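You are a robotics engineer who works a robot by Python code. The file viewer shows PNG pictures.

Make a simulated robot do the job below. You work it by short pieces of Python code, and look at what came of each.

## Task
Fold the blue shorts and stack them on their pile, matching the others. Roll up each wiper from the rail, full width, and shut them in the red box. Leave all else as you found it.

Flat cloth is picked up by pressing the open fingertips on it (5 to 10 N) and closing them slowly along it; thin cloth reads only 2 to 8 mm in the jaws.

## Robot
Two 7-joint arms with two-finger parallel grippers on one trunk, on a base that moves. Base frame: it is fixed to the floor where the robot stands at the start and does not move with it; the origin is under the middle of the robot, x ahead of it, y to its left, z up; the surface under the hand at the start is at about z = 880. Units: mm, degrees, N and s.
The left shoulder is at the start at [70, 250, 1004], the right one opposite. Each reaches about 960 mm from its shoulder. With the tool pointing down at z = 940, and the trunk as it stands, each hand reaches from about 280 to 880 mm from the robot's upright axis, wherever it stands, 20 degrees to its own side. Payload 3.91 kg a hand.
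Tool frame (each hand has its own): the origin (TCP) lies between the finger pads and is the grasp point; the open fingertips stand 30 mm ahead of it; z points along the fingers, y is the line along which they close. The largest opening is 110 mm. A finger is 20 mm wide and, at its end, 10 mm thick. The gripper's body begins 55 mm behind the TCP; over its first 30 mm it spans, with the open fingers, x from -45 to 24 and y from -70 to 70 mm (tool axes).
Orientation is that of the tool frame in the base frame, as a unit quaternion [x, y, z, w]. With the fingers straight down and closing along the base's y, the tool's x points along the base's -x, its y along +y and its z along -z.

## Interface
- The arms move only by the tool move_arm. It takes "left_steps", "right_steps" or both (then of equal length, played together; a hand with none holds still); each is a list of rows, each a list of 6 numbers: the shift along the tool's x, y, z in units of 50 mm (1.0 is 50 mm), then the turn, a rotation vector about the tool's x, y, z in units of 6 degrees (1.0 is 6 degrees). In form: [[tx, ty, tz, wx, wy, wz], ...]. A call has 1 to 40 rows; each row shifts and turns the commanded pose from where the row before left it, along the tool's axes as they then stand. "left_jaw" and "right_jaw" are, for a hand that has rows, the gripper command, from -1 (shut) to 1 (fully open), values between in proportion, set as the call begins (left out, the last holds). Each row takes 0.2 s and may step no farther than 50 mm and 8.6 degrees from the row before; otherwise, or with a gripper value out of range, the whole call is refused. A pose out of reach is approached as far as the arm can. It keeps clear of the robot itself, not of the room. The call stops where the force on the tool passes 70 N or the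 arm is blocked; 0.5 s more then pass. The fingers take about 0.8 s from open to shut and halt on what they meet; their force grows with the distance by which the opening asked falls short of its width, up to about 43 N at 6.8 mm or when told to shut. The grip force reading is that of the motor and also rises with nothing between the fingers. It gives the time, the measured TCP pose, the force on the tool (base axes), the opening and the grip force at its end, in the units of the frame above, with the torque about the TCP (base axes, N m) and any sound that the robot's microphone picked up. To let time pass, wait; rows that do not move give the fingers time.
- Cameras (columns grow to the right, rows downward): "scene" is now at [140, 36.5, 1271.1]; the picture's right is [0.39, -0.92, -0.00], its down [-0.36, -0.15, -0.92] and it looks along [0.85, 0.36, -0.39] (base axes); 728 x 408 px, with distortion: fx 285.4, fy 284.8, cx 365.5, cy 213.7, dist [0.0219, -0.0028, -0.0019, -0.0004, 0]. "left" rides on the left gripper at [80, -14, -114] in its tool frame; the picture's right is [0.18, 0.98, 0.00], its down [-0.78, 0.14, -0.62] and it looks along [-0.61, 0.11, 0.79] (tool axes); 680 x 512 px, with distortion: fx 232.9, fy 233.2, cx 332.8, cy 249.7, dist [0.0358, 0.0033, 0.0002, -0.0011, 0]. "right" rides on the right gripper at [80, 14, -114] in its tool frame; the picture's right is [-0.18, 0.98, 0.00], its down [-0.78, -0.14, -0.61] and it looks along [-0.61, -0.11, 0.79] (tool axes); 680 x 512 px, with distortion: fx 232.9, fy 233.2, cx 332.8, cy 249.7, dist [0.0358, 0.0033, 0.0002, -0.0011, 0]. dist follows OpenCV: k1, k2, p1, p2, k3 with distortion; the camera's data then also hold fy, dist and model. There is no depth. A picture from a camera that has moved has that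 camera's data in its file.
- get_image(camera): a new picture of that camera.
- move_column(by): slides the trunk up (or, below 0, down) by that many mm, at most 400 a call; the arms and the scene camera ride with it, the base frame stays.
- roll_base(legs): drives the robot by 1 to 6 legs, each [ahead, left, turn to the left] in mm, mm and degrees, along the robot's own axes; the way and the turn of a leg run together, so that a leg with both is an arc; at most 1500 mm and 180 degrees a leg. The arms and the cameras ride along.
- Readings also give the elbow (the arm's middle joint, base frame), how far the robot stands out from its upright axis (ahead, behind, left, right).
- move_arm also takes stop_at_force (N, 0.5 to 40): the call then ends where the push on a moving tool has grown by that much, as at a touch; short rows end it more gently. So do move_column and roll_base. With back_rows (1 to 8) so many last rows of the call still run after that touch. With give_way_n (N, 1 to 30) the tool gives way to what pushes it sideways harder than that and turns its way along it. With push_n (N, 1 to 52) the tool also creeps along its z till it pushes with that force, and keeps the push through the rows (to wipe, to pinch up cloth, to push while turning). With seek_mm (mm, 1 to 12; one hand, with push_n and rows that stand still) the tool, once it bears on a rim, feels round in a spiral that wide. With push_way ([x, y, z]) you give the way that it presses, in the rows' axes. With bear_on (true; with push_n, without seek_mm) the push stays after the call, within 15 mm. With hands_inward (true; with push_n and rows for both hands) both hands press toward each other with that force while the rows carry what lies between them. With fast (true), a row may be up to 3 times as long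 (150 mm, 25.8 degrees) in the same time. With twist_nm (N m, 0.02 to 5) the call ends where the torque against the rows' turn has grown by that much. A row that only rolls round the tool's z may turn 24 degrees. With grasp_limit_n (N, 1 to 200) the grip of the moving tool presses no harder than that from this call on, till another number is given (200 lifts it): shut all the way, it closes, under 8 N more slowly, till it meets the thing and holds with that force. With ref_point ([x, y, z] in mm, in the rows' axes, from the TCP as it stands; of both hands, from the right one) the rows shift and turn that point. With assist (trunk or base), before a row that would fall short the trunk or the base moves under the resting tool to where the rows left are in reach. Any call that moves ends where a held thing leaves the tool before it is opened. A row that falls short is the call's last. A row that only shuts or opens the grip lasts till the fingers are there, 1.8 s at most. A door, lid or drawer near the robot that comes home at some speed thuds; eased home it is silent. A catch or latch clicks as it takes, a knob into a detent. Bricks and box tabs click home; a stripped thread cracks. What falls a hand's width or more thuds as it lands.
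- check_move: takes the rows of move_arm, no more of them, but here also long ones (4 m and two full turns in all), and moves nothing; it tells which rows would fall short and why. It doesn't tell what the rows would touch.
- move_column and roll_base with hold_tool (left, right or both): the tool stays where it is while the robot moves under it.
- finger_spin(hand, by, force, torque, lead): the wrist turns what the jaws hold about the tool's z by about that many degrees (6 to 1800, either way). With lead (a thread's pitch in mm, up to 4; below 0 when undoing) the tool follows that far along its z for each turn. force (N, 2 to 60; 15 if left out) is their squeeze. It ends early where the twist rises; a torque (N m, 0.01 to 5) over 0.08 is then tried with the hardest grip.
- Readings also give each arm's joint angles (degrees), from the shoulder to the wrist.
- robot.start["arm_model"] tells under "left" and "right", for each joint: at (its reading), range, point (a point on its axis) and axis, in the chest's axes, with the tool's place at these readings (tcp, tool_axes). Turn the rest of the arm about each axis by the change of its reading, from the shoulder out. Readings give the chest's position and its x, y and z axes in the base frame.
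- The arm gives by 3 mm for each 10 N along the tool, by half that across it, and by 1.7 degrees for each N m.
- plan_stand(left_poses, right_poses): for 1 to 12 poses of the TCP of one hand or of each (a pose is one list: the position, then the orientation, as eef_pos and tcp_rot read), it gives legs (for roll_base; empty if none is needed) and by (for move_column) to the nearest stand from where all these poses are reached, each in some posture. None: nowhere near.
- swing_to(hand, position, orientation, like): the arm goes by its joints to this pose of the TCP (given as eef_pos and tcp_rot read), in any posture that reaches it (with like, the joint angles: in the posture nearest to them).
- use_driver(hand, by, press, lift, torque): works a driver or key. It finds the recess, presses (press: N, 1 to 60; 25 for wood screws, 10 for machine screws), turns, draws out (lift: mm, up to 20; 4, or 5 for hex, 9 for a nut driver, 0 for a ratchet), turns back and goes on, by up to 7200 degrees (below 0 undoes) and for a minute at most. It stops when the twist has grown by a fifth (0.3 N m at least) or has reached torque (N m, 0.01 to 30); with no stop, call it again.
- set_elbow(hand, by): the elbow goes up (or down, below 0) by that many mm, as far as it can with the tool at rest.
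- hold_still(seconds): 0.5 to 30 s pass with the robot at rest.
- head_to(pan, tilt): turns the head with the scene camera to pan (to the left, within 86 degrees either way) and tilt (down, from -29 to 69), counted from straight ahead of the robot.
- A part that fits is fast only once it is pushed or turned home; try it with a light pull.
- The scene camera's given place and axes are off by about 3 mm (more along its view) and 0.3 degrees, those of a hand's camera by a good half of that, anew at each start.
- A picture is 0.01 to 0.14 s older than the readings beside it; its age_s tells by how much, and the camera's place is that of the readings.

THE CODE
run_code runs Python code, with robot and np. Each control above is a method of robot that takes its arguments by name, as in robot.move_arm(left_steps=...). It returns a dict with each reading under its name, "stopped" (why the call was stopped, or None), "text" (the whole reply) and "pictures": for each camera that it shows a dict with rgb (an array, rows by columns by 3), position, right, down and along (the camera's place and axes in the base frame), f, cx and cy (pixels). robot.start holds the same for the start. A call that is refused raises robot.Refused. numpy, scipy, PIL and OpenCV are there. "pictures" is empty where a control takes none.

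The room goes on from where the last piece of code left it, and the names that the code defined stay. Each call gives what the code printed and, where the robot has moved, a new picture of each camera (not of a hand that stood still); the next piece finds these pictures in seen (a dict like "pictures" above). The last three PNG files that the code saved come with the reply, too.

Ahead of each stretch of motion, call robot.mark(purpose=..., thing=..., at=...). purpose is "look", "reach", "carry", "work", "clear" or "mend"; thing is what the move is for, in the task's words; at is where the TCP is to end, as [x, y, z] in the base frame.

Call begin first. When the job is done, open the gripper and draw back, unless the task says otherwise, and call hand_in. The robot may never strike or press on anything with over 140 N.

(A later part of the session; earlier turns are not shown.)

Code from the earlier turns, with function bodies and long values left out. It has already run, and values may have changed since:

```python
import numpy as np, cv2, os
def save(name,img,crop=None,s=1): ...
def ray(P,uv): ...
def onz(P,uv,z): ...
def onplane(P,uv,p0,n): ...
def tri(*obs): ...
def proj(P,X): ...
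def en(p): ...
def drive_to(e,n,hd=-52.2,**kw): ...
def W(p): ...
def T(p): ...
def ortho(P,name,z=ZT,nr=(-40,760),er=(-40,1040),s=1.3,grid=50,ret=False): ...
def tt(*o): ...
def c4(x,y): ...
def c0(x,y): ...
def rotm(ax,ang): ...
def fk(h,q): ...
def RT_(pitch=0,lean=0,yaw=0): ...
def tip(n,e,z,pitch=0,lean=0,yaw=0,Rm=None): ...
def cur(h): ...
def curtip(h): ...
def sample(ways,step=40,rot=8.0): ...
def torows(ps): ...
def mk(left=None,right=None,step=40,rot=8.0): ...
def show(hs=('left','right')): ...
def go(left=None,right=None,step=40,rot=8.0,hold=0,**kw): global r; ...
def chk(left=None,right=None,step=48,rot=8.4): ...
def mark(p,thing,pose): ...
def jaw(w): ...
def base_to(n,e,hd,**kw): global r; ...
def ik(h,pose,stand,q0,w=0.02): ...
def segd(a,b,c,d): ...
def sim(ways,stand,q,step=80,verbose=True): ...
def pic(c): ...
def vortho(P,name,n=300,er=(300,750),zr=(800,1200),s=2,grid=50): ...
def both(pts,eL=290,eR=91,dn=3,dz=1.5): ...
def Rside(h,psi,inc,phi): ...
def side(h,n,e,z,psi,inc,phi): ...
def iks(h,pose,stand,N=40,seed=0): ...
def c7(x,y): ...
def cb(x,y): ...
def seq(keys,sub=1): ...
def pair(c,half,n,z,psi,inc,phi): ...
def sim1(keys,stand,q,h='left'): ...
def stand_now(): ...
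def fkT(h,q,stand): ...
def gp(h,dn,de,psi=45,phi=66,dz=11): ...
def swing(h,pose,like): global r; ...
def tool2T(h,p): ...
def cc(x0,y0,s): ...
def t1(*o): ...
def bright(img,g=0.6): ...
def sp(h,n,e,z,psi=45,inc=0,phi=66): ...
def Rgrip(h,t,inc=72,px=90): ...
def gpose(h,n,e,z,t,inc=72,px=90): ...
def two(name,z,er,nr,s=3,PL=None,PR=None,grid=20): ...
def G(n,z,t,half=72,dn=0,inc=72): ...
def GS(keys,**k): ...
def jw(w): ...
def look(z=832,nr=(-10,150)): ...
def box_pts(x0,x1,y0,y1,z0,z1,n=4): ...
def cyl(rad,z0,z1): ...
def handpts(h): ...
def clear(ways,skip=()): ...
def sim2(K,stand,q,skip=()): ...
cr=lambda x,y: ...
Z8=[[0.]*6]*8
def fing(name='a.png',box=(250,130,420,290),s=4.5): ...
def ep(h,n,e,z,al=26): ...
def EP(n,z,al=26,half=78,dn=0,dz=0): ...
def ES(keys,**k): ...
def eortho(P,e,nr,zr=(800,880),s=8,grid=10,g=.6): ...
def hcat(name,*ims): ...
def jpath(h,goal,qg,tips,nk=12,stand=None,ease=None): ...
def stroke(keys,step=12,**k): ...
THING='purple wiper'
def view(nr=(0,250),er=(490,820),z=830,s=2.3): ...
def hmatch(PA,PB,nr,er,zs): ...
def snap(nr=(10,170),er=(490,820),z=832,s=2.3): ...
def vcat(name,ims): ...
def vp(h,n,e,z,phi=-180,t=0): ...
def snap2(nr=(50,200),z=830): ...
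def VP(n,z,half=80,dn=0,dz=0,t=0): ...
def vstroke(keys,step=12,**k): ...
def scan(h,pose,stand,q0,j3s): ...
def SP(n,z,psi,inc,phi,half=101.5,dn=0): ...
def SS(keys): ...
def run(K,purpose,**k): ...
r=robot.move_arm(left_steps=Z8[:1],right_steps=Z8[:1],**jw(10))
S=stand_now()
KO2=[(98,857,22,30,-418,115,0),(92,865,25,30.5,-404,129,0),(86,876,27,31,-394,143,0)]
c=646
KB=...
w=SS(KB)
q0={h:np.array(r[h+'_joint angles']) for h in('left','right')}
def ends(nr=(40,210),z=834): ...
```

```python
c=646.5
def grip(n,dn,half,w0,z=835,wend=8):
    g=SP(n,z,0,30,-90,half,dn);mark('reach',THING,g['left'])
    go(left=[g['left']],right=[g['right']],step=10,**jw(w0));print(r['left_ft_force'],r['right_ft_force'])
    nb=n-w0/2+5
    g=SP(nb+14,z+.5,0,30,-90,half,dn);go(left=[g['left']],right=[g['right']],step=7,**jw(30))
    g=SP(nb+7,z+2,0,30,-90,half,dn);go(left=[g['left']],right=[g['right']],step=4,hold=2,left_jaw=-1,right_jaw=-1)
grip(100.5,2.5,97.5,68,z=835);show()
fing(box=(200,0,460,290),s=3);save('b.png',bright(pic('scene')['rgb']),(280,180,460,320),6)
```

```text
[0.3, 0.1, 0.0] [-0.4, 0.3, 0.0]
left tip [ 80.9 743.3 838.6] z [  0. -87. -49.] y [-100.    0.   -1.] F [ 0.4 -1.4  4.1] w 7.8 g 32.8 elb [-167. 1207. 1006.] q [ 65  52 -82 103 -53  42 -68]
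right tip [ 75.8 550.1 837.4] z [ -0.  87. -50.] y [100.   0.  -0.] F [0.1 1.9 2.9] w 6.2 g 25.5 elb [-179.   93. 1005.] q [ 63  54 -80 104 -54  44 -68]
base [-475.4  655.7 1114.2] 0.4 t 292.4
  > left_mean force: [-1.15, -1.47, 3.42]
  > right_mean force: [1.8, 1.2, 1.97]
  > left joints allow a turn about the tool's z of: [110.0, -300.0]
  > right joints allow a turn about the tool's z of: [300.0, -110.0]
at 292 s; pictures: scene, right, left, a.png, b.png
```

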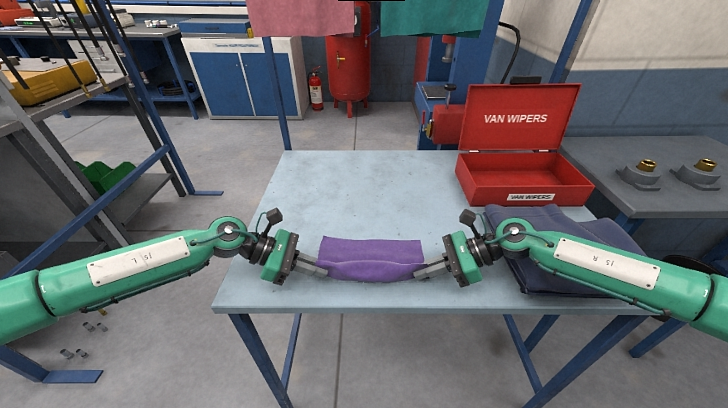

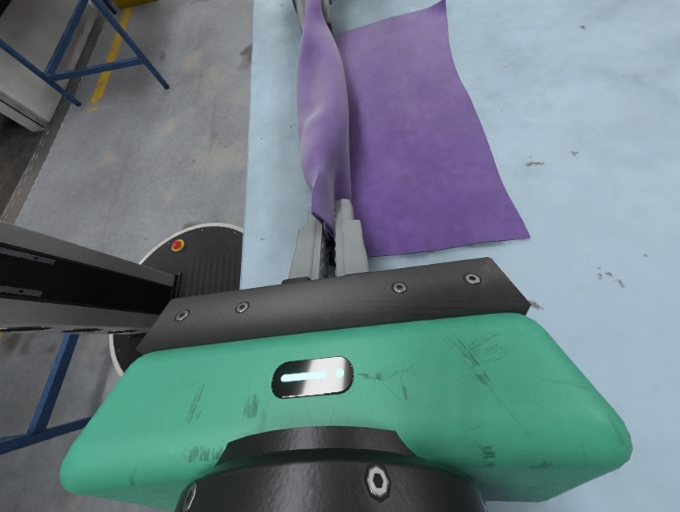

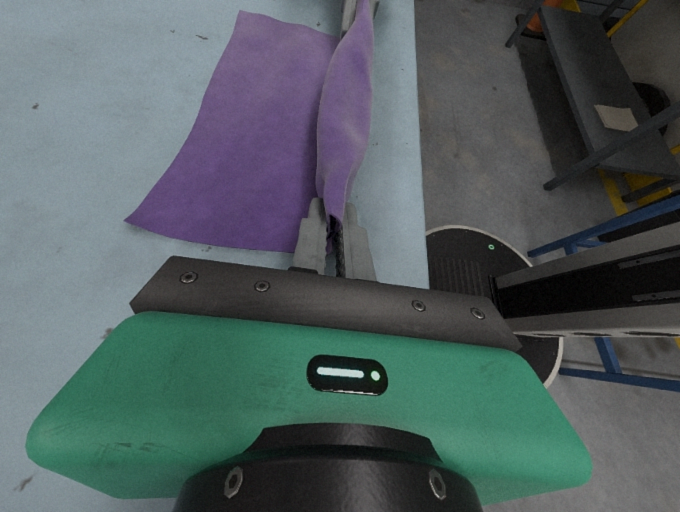

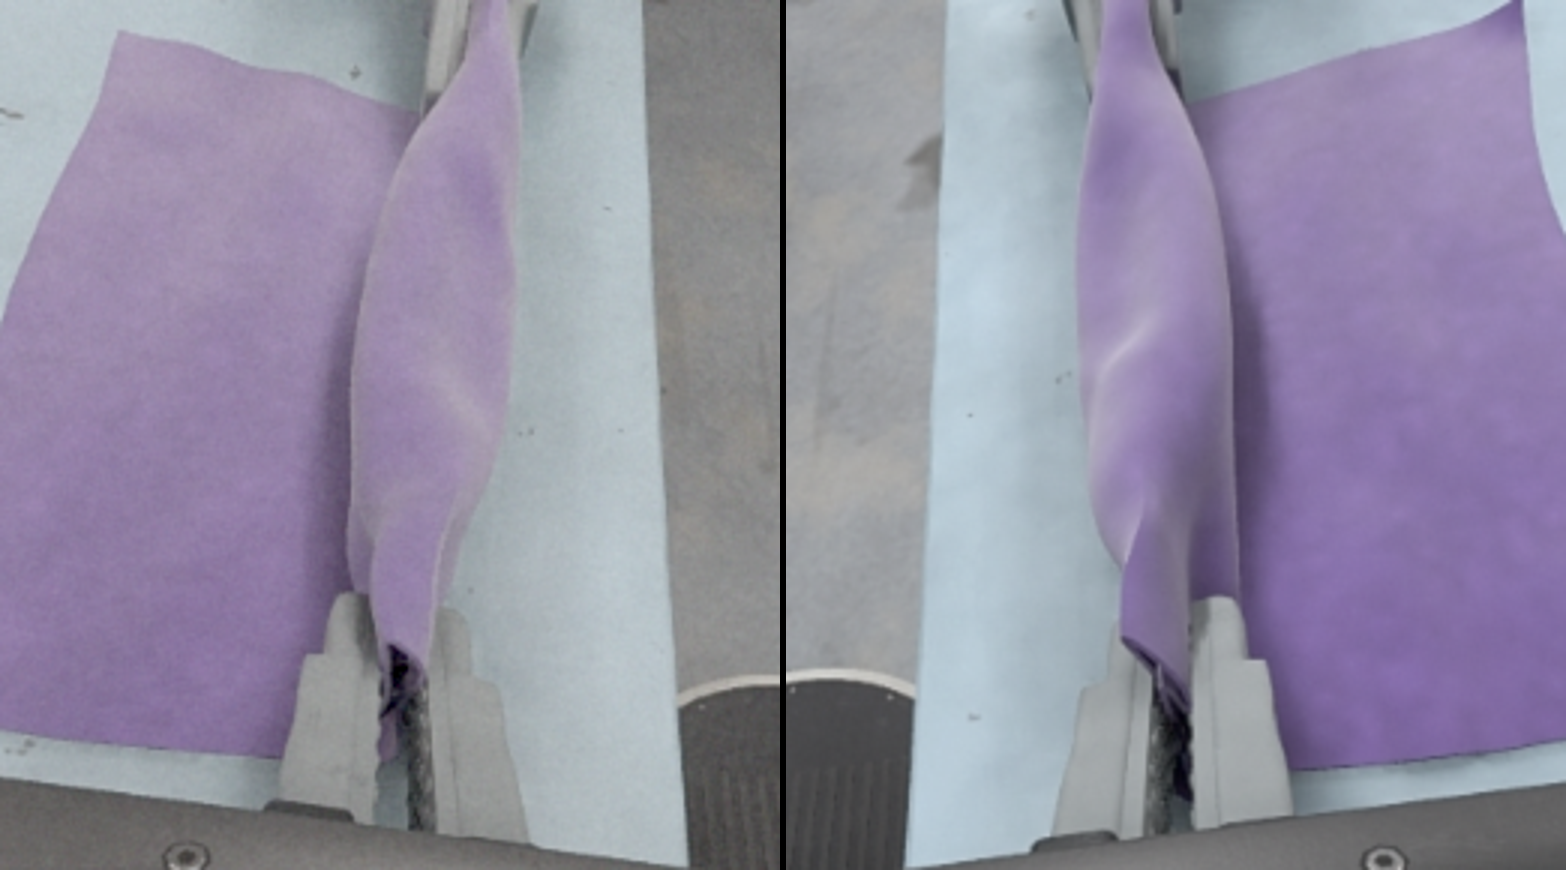

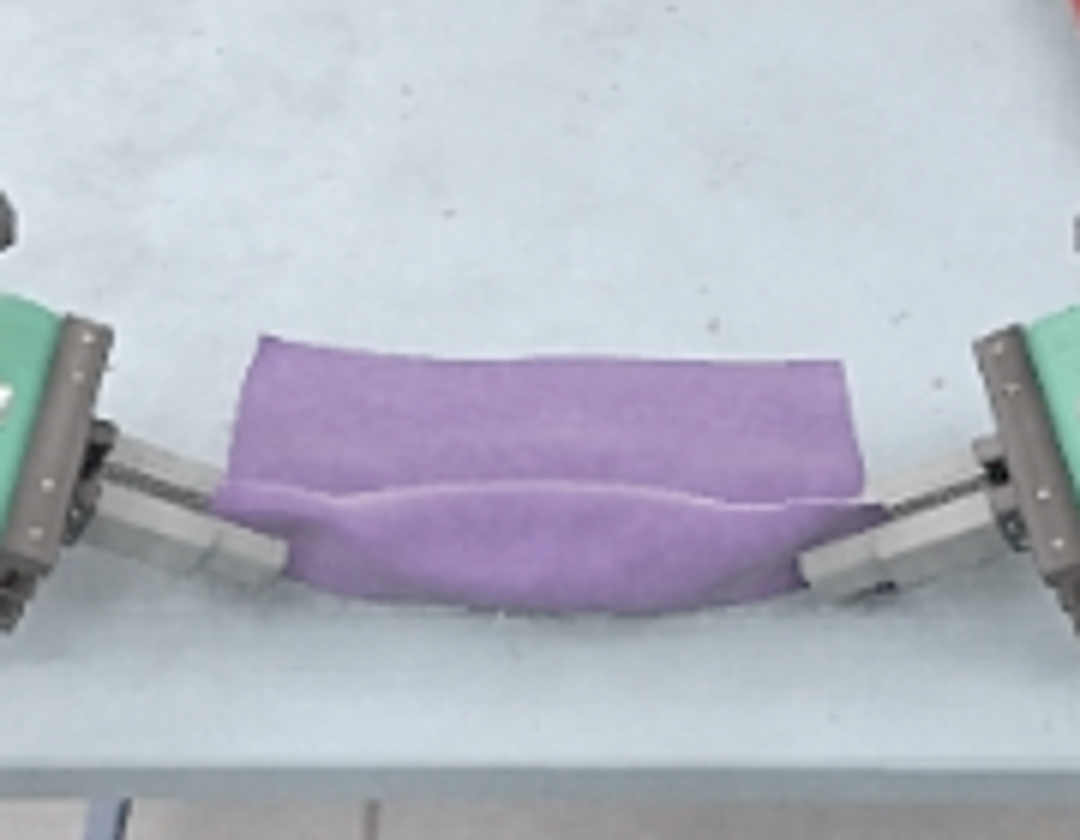

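```python
KW=[(78,838,0,30,-90,97,2.5),(92,868,0,24,-125,96.5,2),(120,898,0,15,-195,95.5,1),(140,912,0,12,-255,95,0),(138,900,0,18,-295,95,0)]
w=SS(KW+[(105,868,0,28,-325,95.5,0),(80,850,0,33,-340,96,0)]);clear(w);q0={h:np.array(r[h+'_joint angles']) for h in('left','right')};sim(w,stand_now(),q0,step=40)
run(KW,'work',step=20,rot=8.3);show()
fing(box=(180,0,480,290),s=2.6);save('b.png',bright(pic('scene')['rgb']),(280,180,460,320),6)
hcat('t.png',eortho(pic('left'),770,(60,230),zr=(800,940),s=4.5),eortho(pic('right'),522,(60,230),zr=(800,940),s=4.5))
```

```text
{'table': (11, 'right', 28, 45), 'pile': (21, 'right', 1, 45), 'hands': 267}
err 0.0 clear 210 ('left', array([ 110,   38, -142,  103,   14,   30,  134]), array([-101., 1143., 1211.])) ('right', array([ 109,   42, -141,  104,    8,   30,  137]), array([-109.,  148., 1202.]))
left tip [139.  739.8 898.2] z [ -0. -95. -31.] y [ 90.  13. -41.] F [ 0.3 -7.1  1.1] w 6.5 g 27.7 elb [-110. 1174. 1131.] q [  95   44 -119   92    4   42   96]
right tip [138.5 552.5 900.6] z [  1.  95. -30.] y [-91.  13.  40.] F [-0.2  6.5 -0.1] w 5.4 g 42.7 elb [-122.  122. 1124.] q [  94   48 -117   93    2   42   97]
base [-475.5  655.6 1114.8] 0.4 t 298.0
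  > left joints allow a turn about the tool's z of: [310.0, -100.0]
  > right joints allow a turn about the tool's z of: [100.0, -310.0]
at 298 s; pictures: scene, right, left, a.png, b.png, t.png
```

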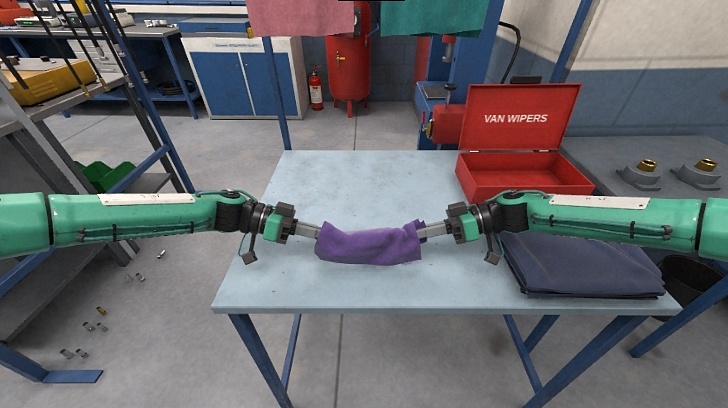

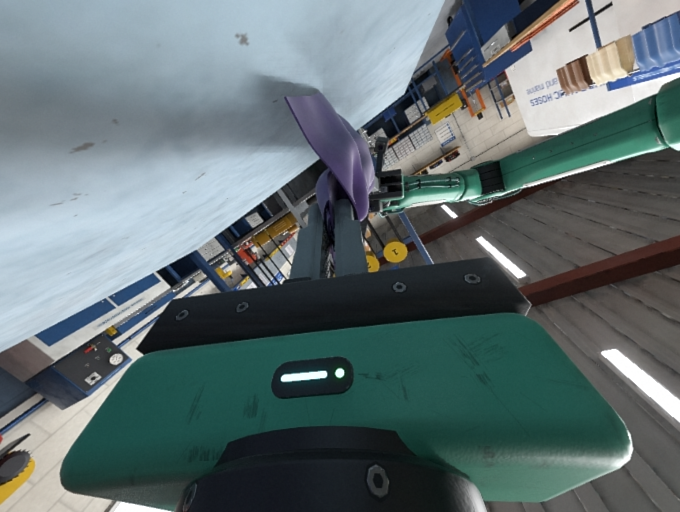

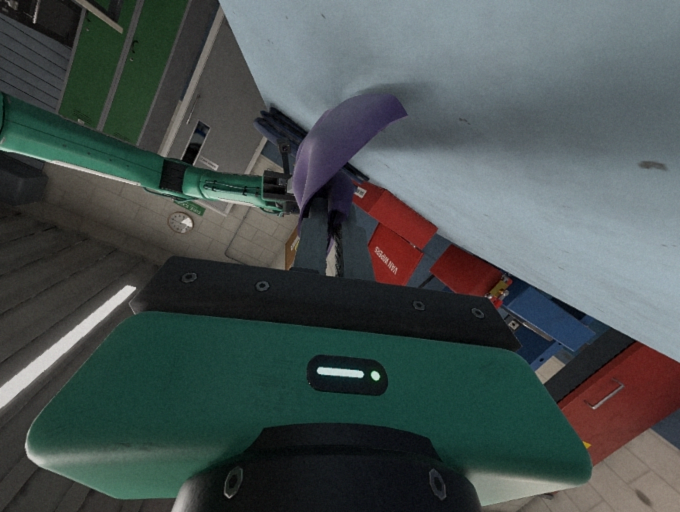

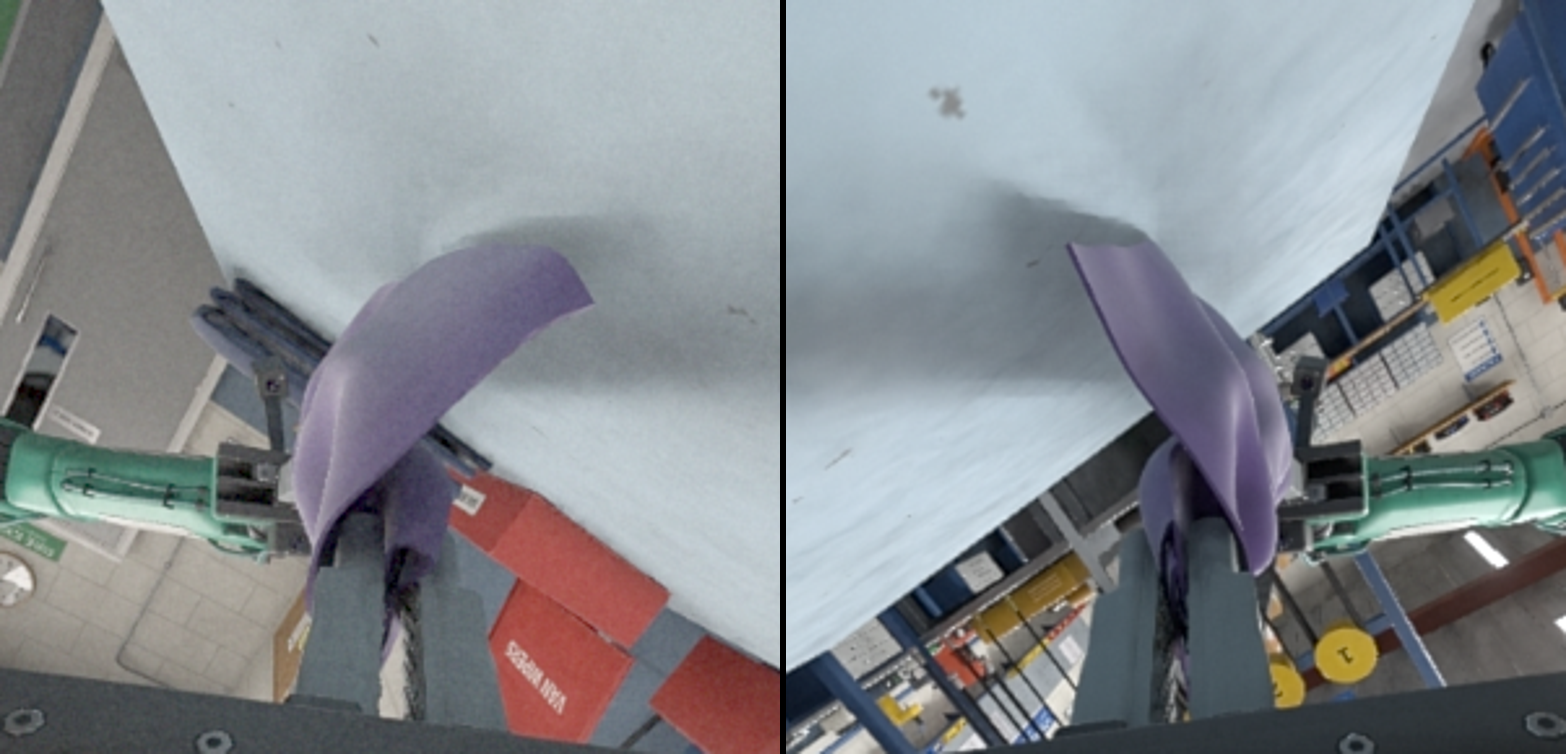

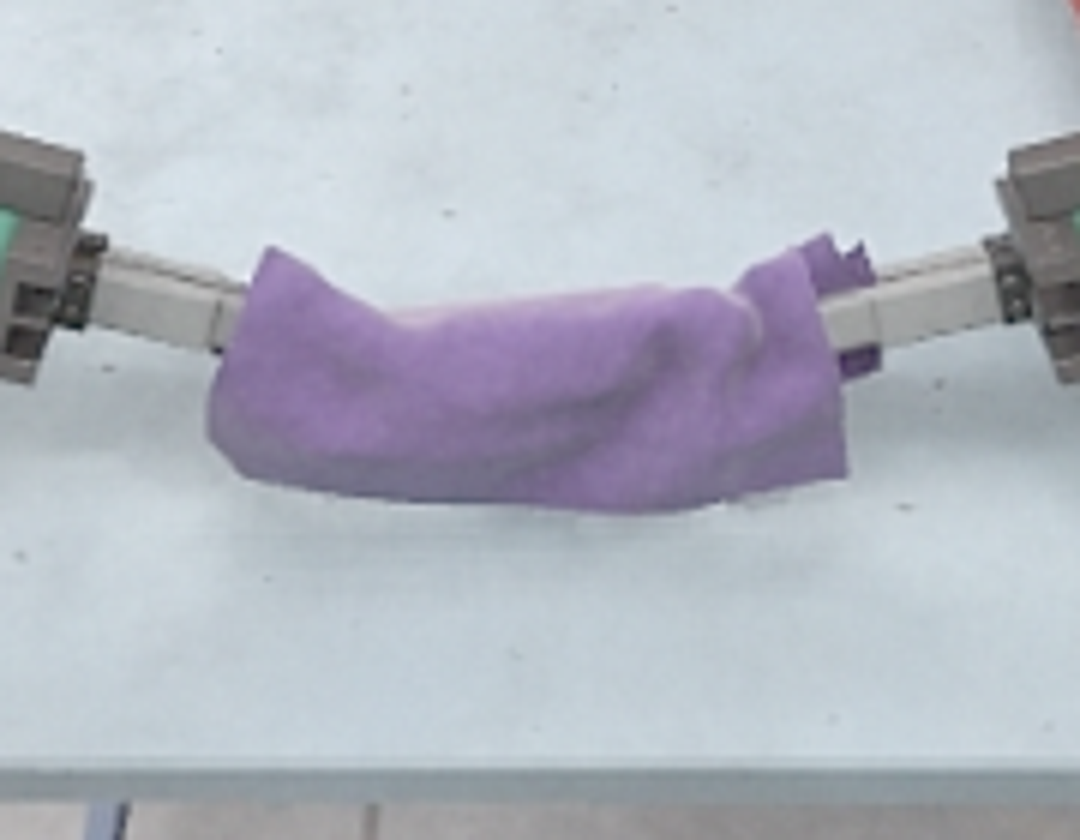

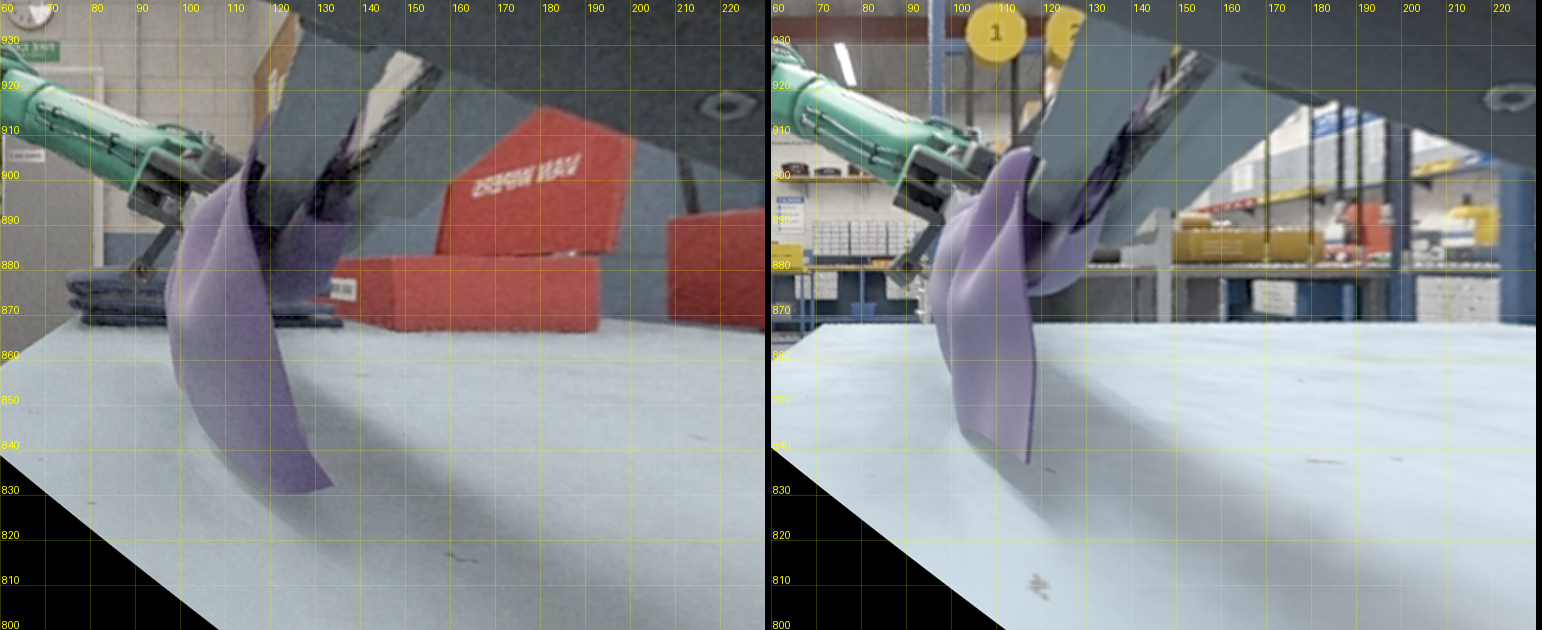

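```python
KW2=[(138,900,0,18,-295,95,0),(140,892,0,22,-335,94,0),(126,878,0,26,-352,94.5,0),(100,864,0,30,-361,95,0),(72,850,0,33,-367,96,0)]
w=SS(KW2);clear(w);q0={h:np.array(r[h+'_joint angles']) for h in('left','right')};sim(w,stand_now(),q0,step=40)
run(KW2,'work',step=12,rot=8.3);show()
fing(box=(180,0,480,290),s=2.6);save('b.png',bright(pic('scene')['rgb']),(280,180,460,320),6)
```

```text
{'table': (15, 'right', 15, 16), 'pile': (22, 'right', 0, 16), 'hands': 254}
err 0.0 clear 210 ('left', array([ 112,   36, -146,  105,   21,   29,  154]), array([ -98., 1134., 1226.])) ('right', array([ 112,   40, -146,  106,   16,   30,  157]), array([-105.,  158., 1220.]))
left tip [ 72.3 744.2 849.7] z [  1. -84. -54.] y [-12.  54. -83.] F [ 0.4 -4.   1.2] w 6.5 g 27.7 elb [-105. 1147. 1218.] q [ 112   39 -144  106   16   28  158]
right tip [ 71.8 548.8 849.5] z [ -1.  84. -55.] y [12. 55. 83.] F [-0.8  4.3 -0.4] w 5.4 g 42.6 elb [-111.  150. 1214.] q [ 112   42 -144  106   11   30  161]
base [-475.5  655.6 1114.5] 0.4 t 301.5
  > left joints allow a turn about the tool's z of: [360.0, -20.0]
  > right joints allow a turn about the tool's z of: [10.0, -360.0]
at 302 s; pictures: scene, right, left, a.png, b.png
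```

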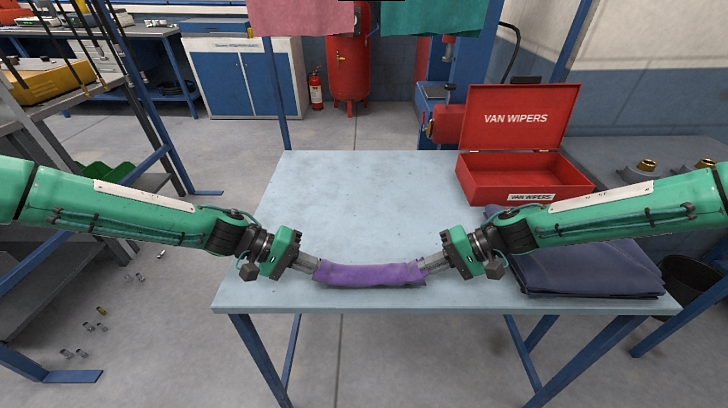

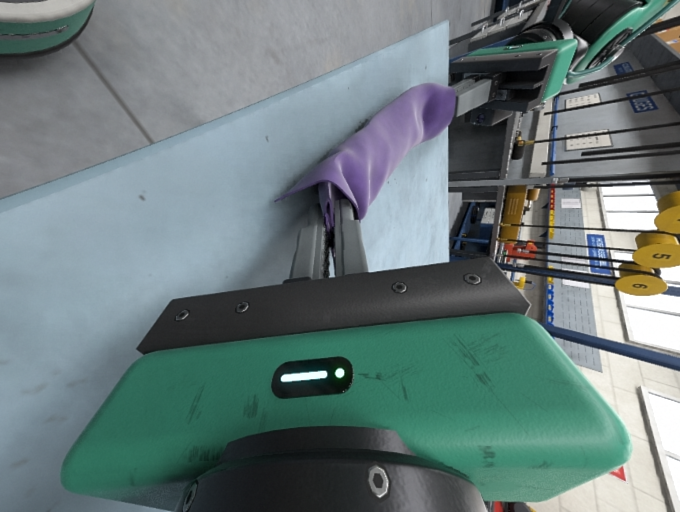

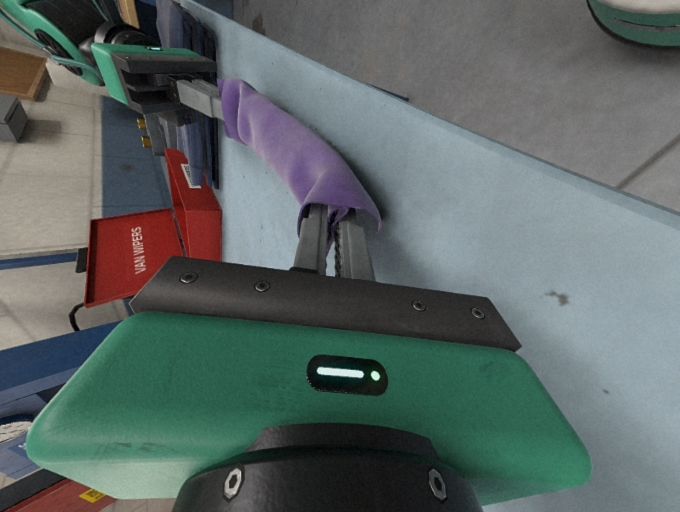

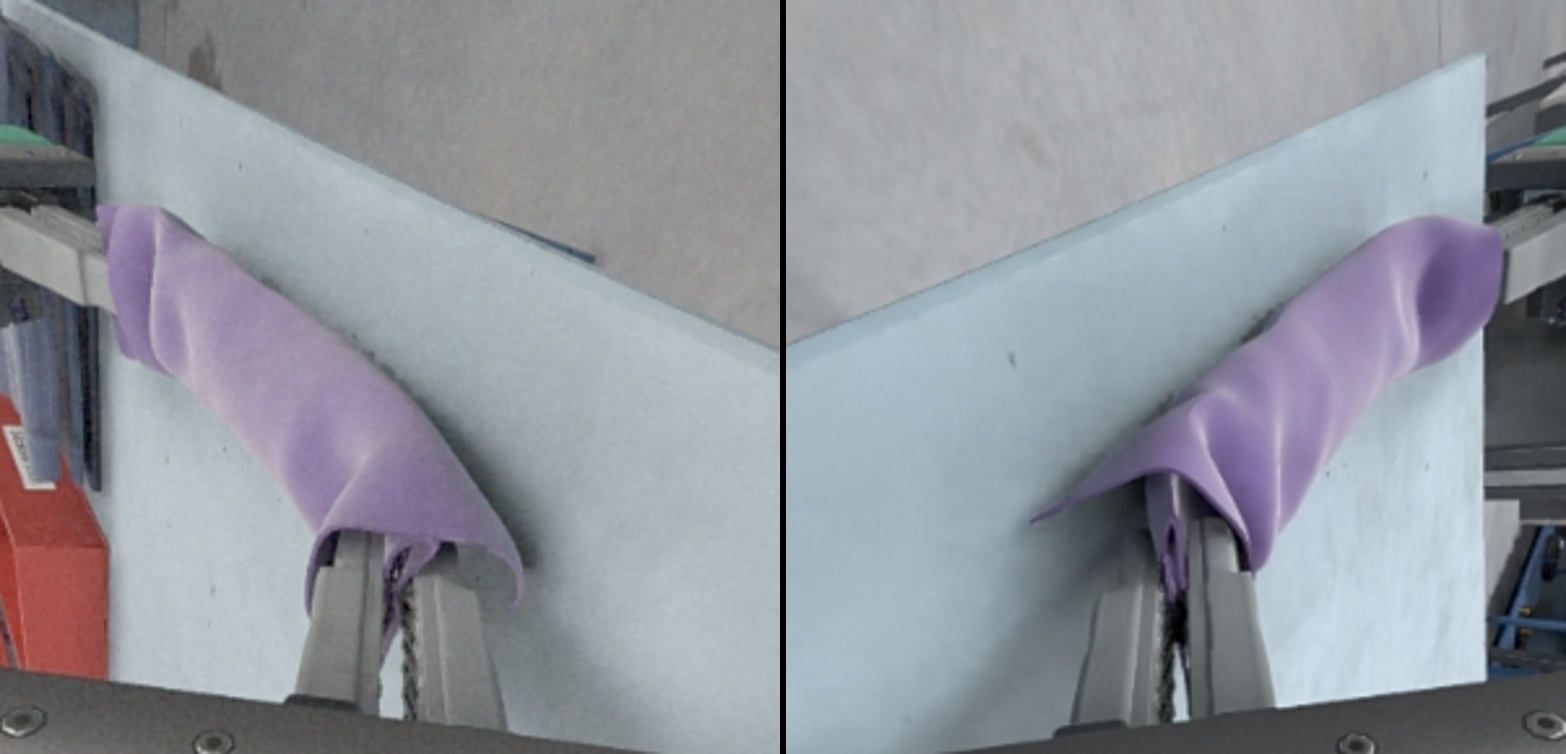

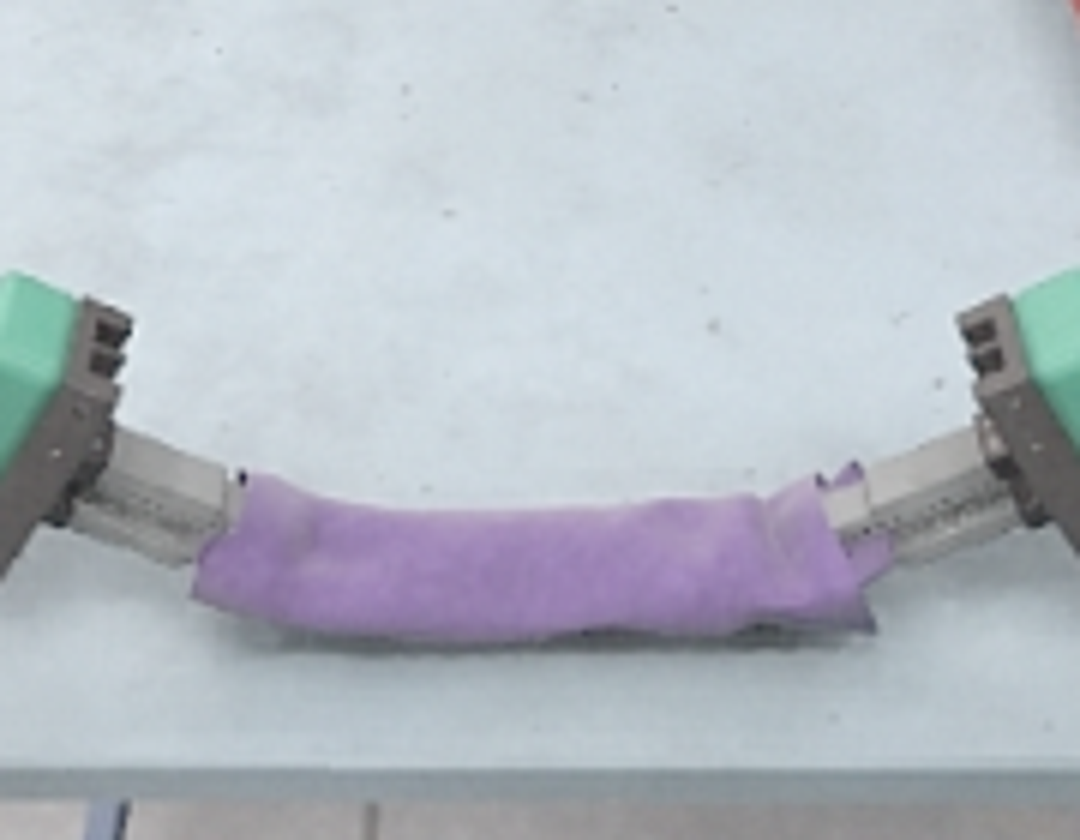

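```python
KW3=[(72,850,0,33,-367,96,0),(61,848,0,34,-350,96,0),(46,845,0,35,-330,96,0)]
w=SS(KW3);clear(w)
run(KW3,'work',step=8,rot=7);show()
fing(box=(180,60,480,290),s=2.6);save('b.png',bright(pic('scene')['rgb']),(280,200,460,320),6)
```

```text
{'table': (13, 'left', 5, 8), 'pile': (39, 'right', 0, 8), 'hands': 246}
left tip [ 45.9 741.1 844.6] z [ -1. -82. -57.] y [ 49.  50. -72.] F [ 0.3 -7.1  1.1] w 6.8 g 27.9 elb [-116. 1167. 1200.] q [ 109   43 -139  110    1   24  134]
right tip [ 46.1 551.4 844.8] z [  1.  82. -57.] y [-49.  50.  71.] F [-0.4  7.1 -0.4] w 5.4 g 42.3 elb [-128.  125. 1192.] q [ 109   46 -138  111   -4   24  136]
base [-475.5  655.6 1114.5] 0.4 t 304.0
  > left joints allow a turn about the tool's z of: [360.0, -50.0]
  > right joints allow a turn about the tool's z of: [50.0, -360.0]
at 304 s; pictures: scene, right, left, a.png, b.png
```

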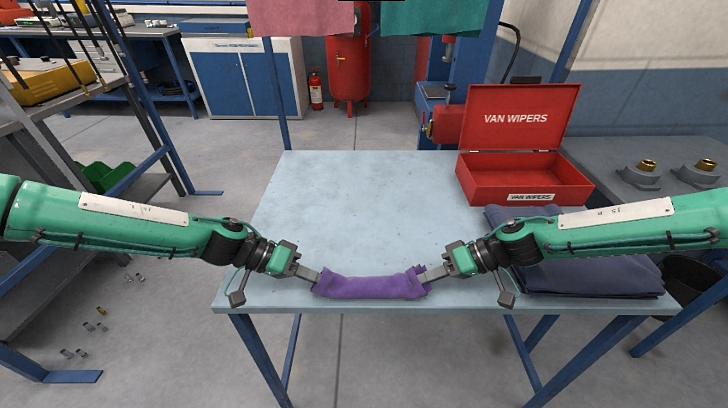

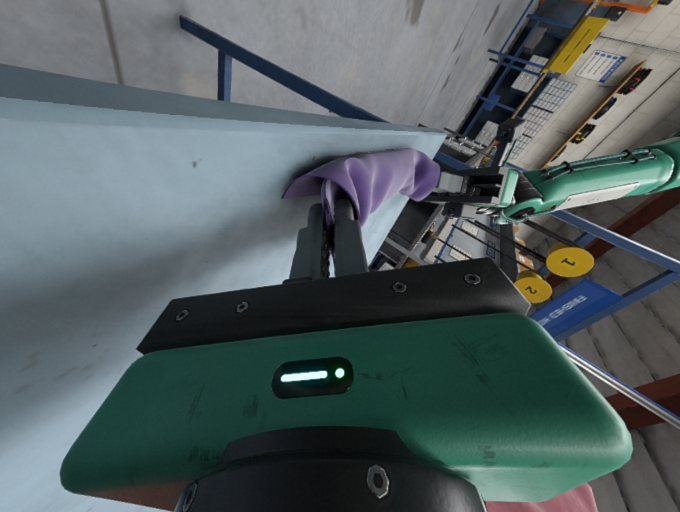

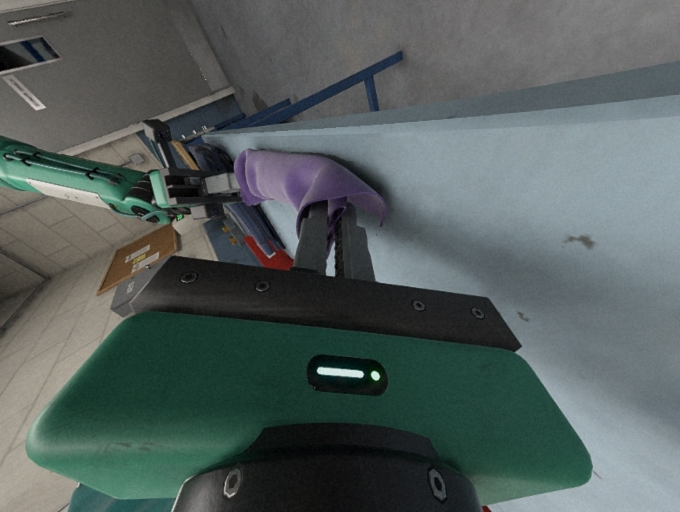

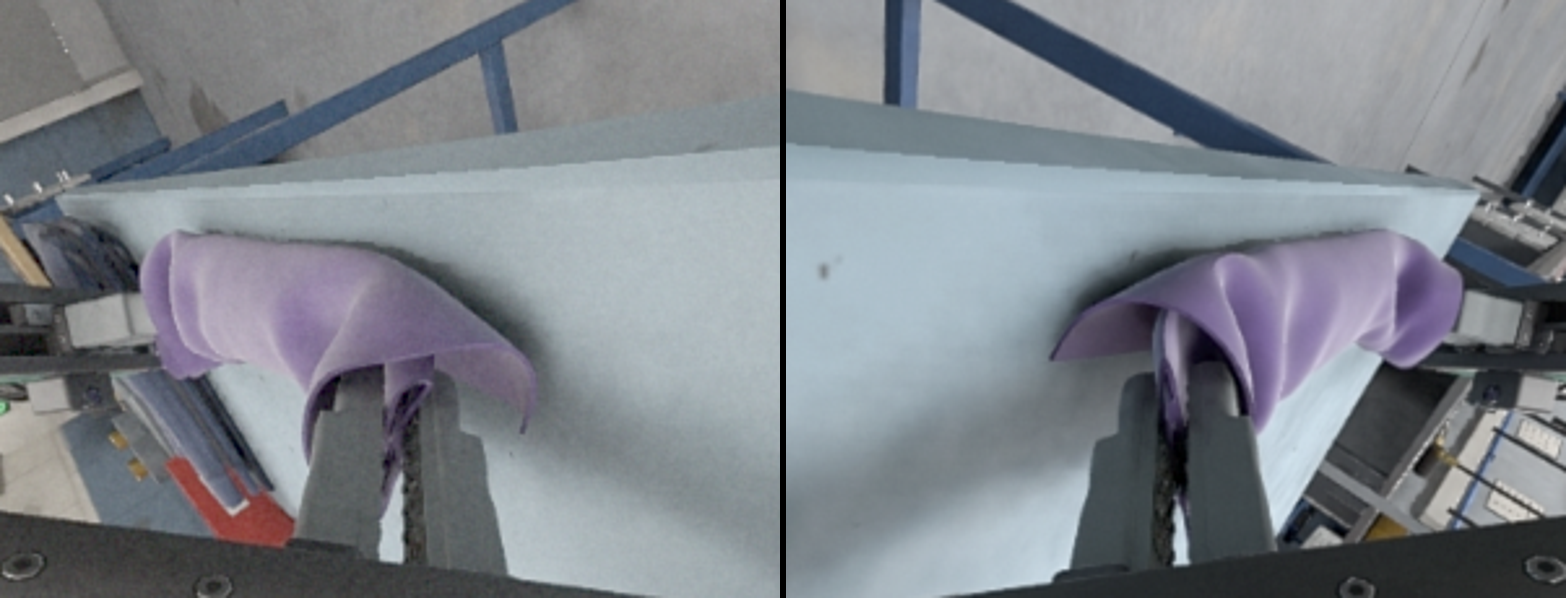

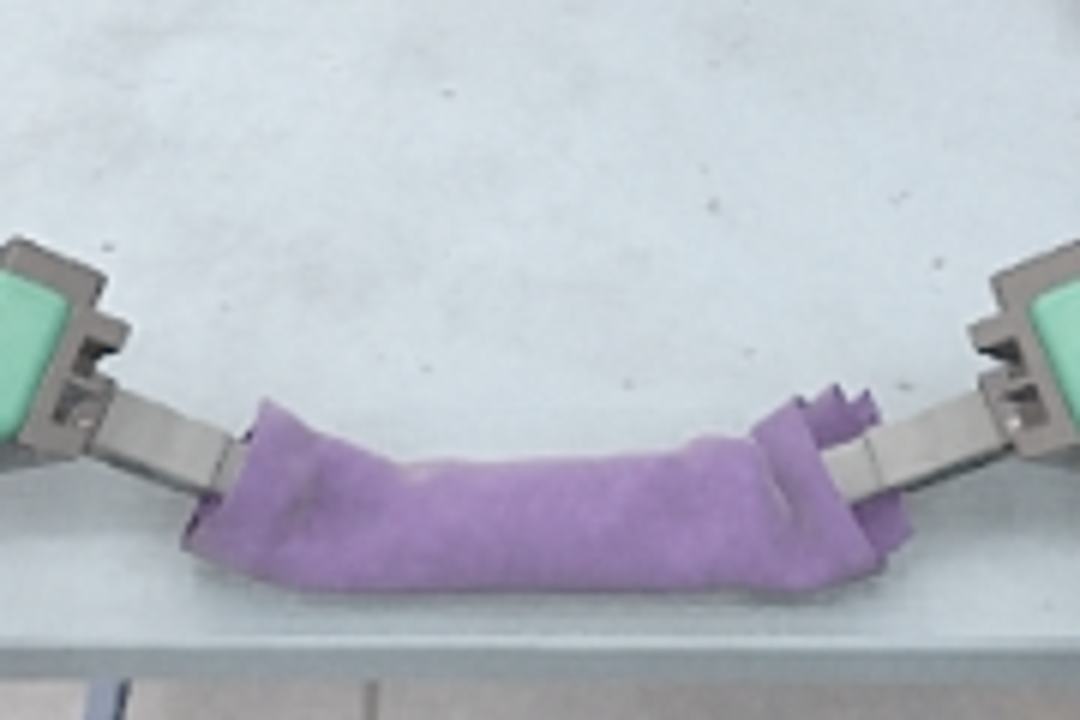

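```python
KW4=[(46,845,0,35,-330,95,0),(48,866,0,32,-330,94,0),(85,880,0,29,-333,94,0),(132,876,0,29,-335,94,0),(122,858,0,32,-332,94,0),(92,843,0,35,-326,94,0)]
w=SS(KW4);clear(w)
run(KW4,'work',step=20,rot=7);show()
fing(box=(180,60,480,290),s=2.6);save('b.png',bright(pic('scene')['rgb']),(280,200,460,320),6)
```

```text
{'table': (13, 'right', 12, 13), 'pile': (41, 'right', 12, 13), 'hands': 243}
left tip [ 91.9 740.8 843.7] z [  0. -82. -57.] y [ 56.  48. -68.] F [ 0.4 -7.1  1.2] w 6.8 g 27.9 elb [-104. 1158. 1184.] q [ 106   41 -134  102   -4   28  135]
right tip [ 92.3 552.7 843.4] z [ -1.  82. -57.] y [-56.  47.  68.] F [-0.4  6.8 -0.5] w 5.4 g 42.8 elb [-109.  144. 1186.] q [ 106   43 -136  102   -4   30  134]
base [-475.5  655.6 1114.6] 0.4 t 306.2
  > left joints allow a turn about the tool's z of: [350.0, -50.0]
  > right joints allow a turn about the tool's z of: [50.0, -350.0]
at 306 s; pictures: scene, right, left, a.png, b.png
```

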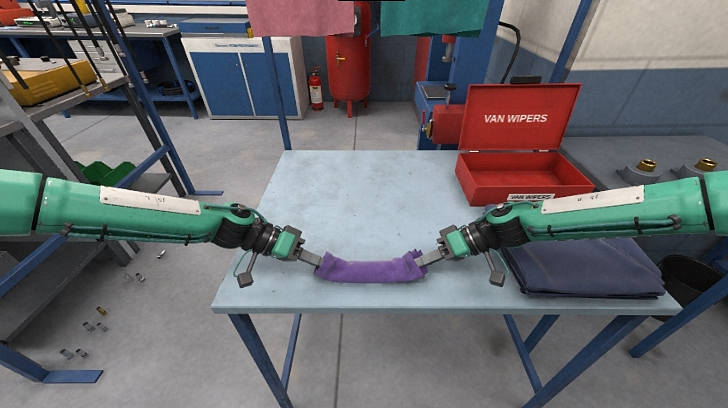

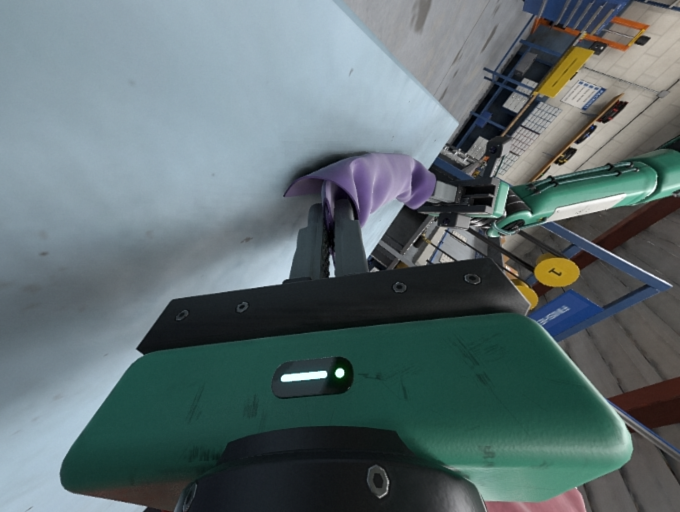

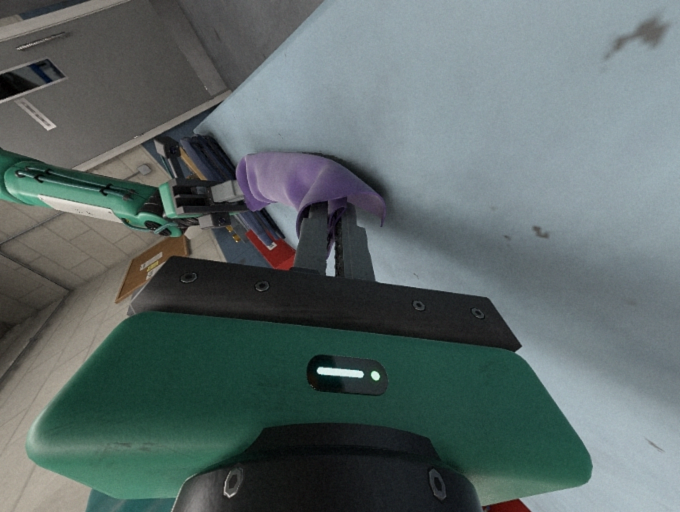

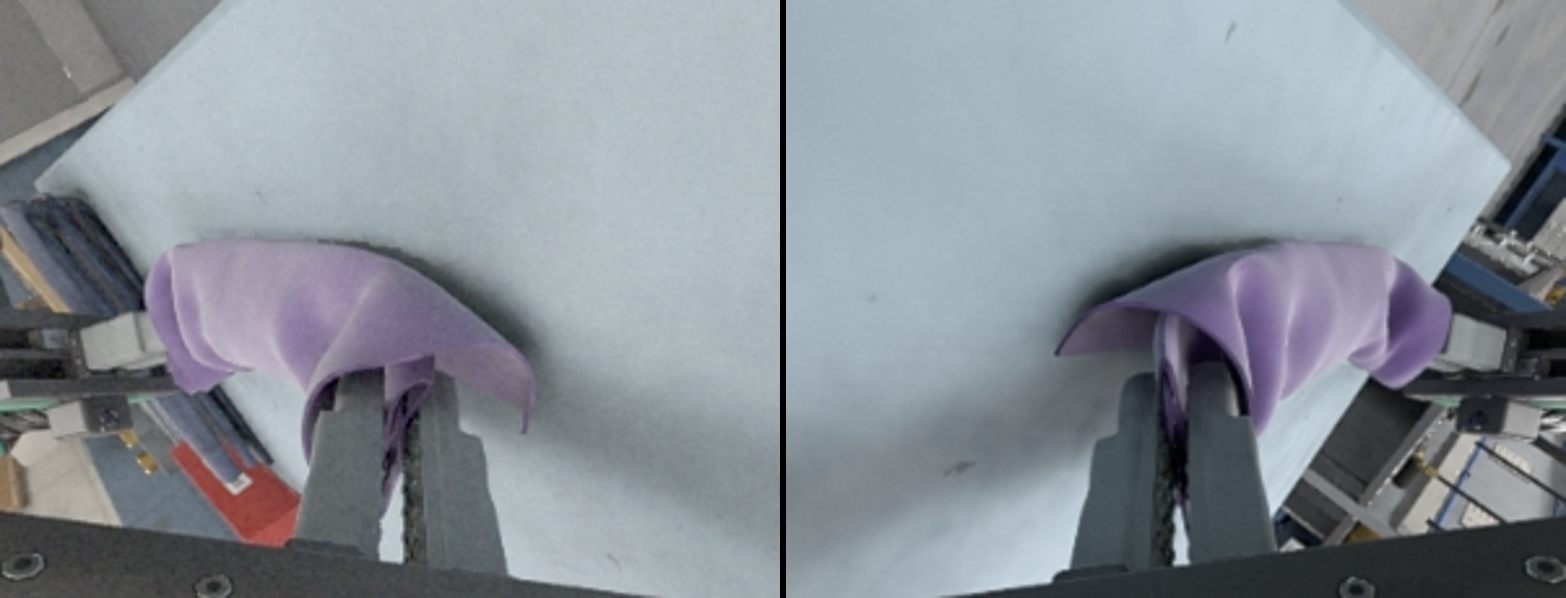

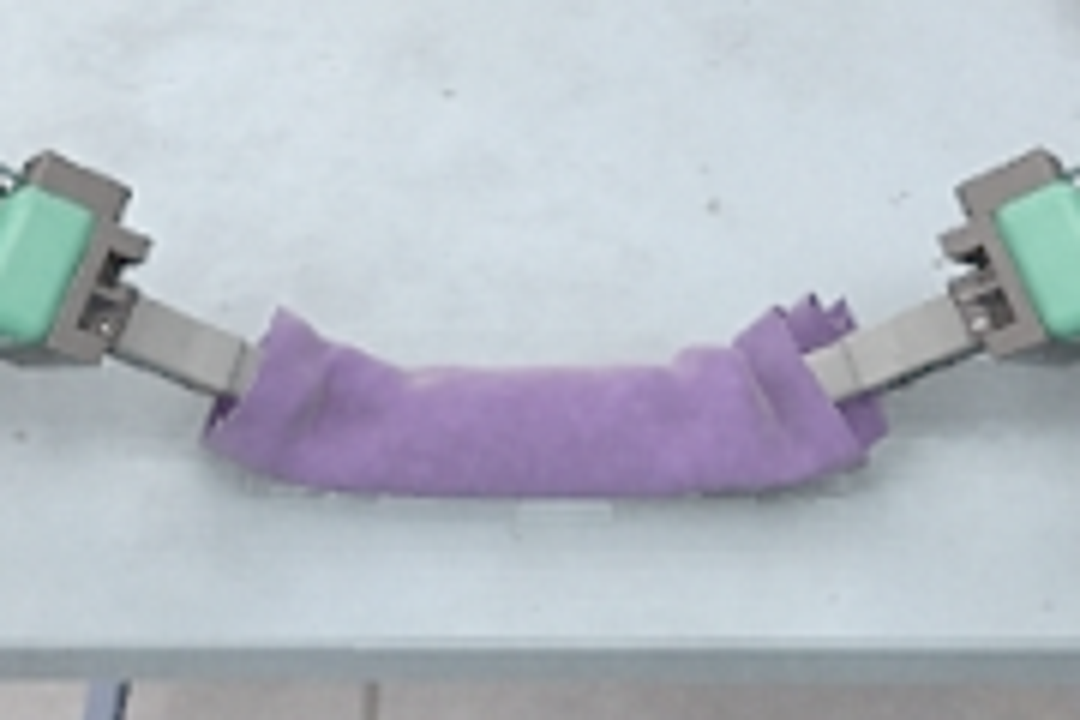

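```python
KO=[(92,843,0,35,-326,94,0),(92,846,0,35,-325,112,0),(92,855,0,36,-323,130,0),(92,872,0,40,-318,143,0)]
w=SS(KO);clear(w);chk(**{h:v[1:] for h,v in w.items()})
mark('clear',THING,SP(*KO[-1])['left'])
r=robot.move_arm(left_steps=Z8[:1],right_steps=Z8[:1],**jw(15))
run(KO,'clear',step=14,rot=6);show()
fing(box=(180,40,480,290),s=2.6);save('b.png',bright(pic('scene')['rgb']),(280,200,460,320),6)
hcat('t.png',eortho(pic('left'),768,(30,130)),eortho(pic('right'),522,(30,130)))
```

```text
{'table': (13, 'right', 0, 6), 'pile': (23, 'right', 3, 6), 'hands': 243}
every row is in reach
left tip [ 91.4 792.7 872.6] z [ -1. -75. -66.] y [ 69.  47. -55.] F [-0.  -0.5  1. ] w 14.6 g 0.0 elb [-136. 1185. 1208.] q [ 112   46 -135  104  -19   35  140]
right tip [ 91.4 500.7 872.3] z [  0.  76. -65.] y [-69.  47.  55.] F [-0.6 -0.1 -0.3] w 15.4 g 0.1 elb [-146.  110. 1198.] q [ 111   50 -134  104  -23   36  141]
base [-475.5  655.6 1115.1] 0.4 t 309.7
  > left joints allow a turn about the tool's z of: [340.0, -50.0]
  > right joints allow a turn about the tool's z of: [40.0, -340.0]
at 310 s; pictures: scene, right, left, a.png, b.png, t.png
```

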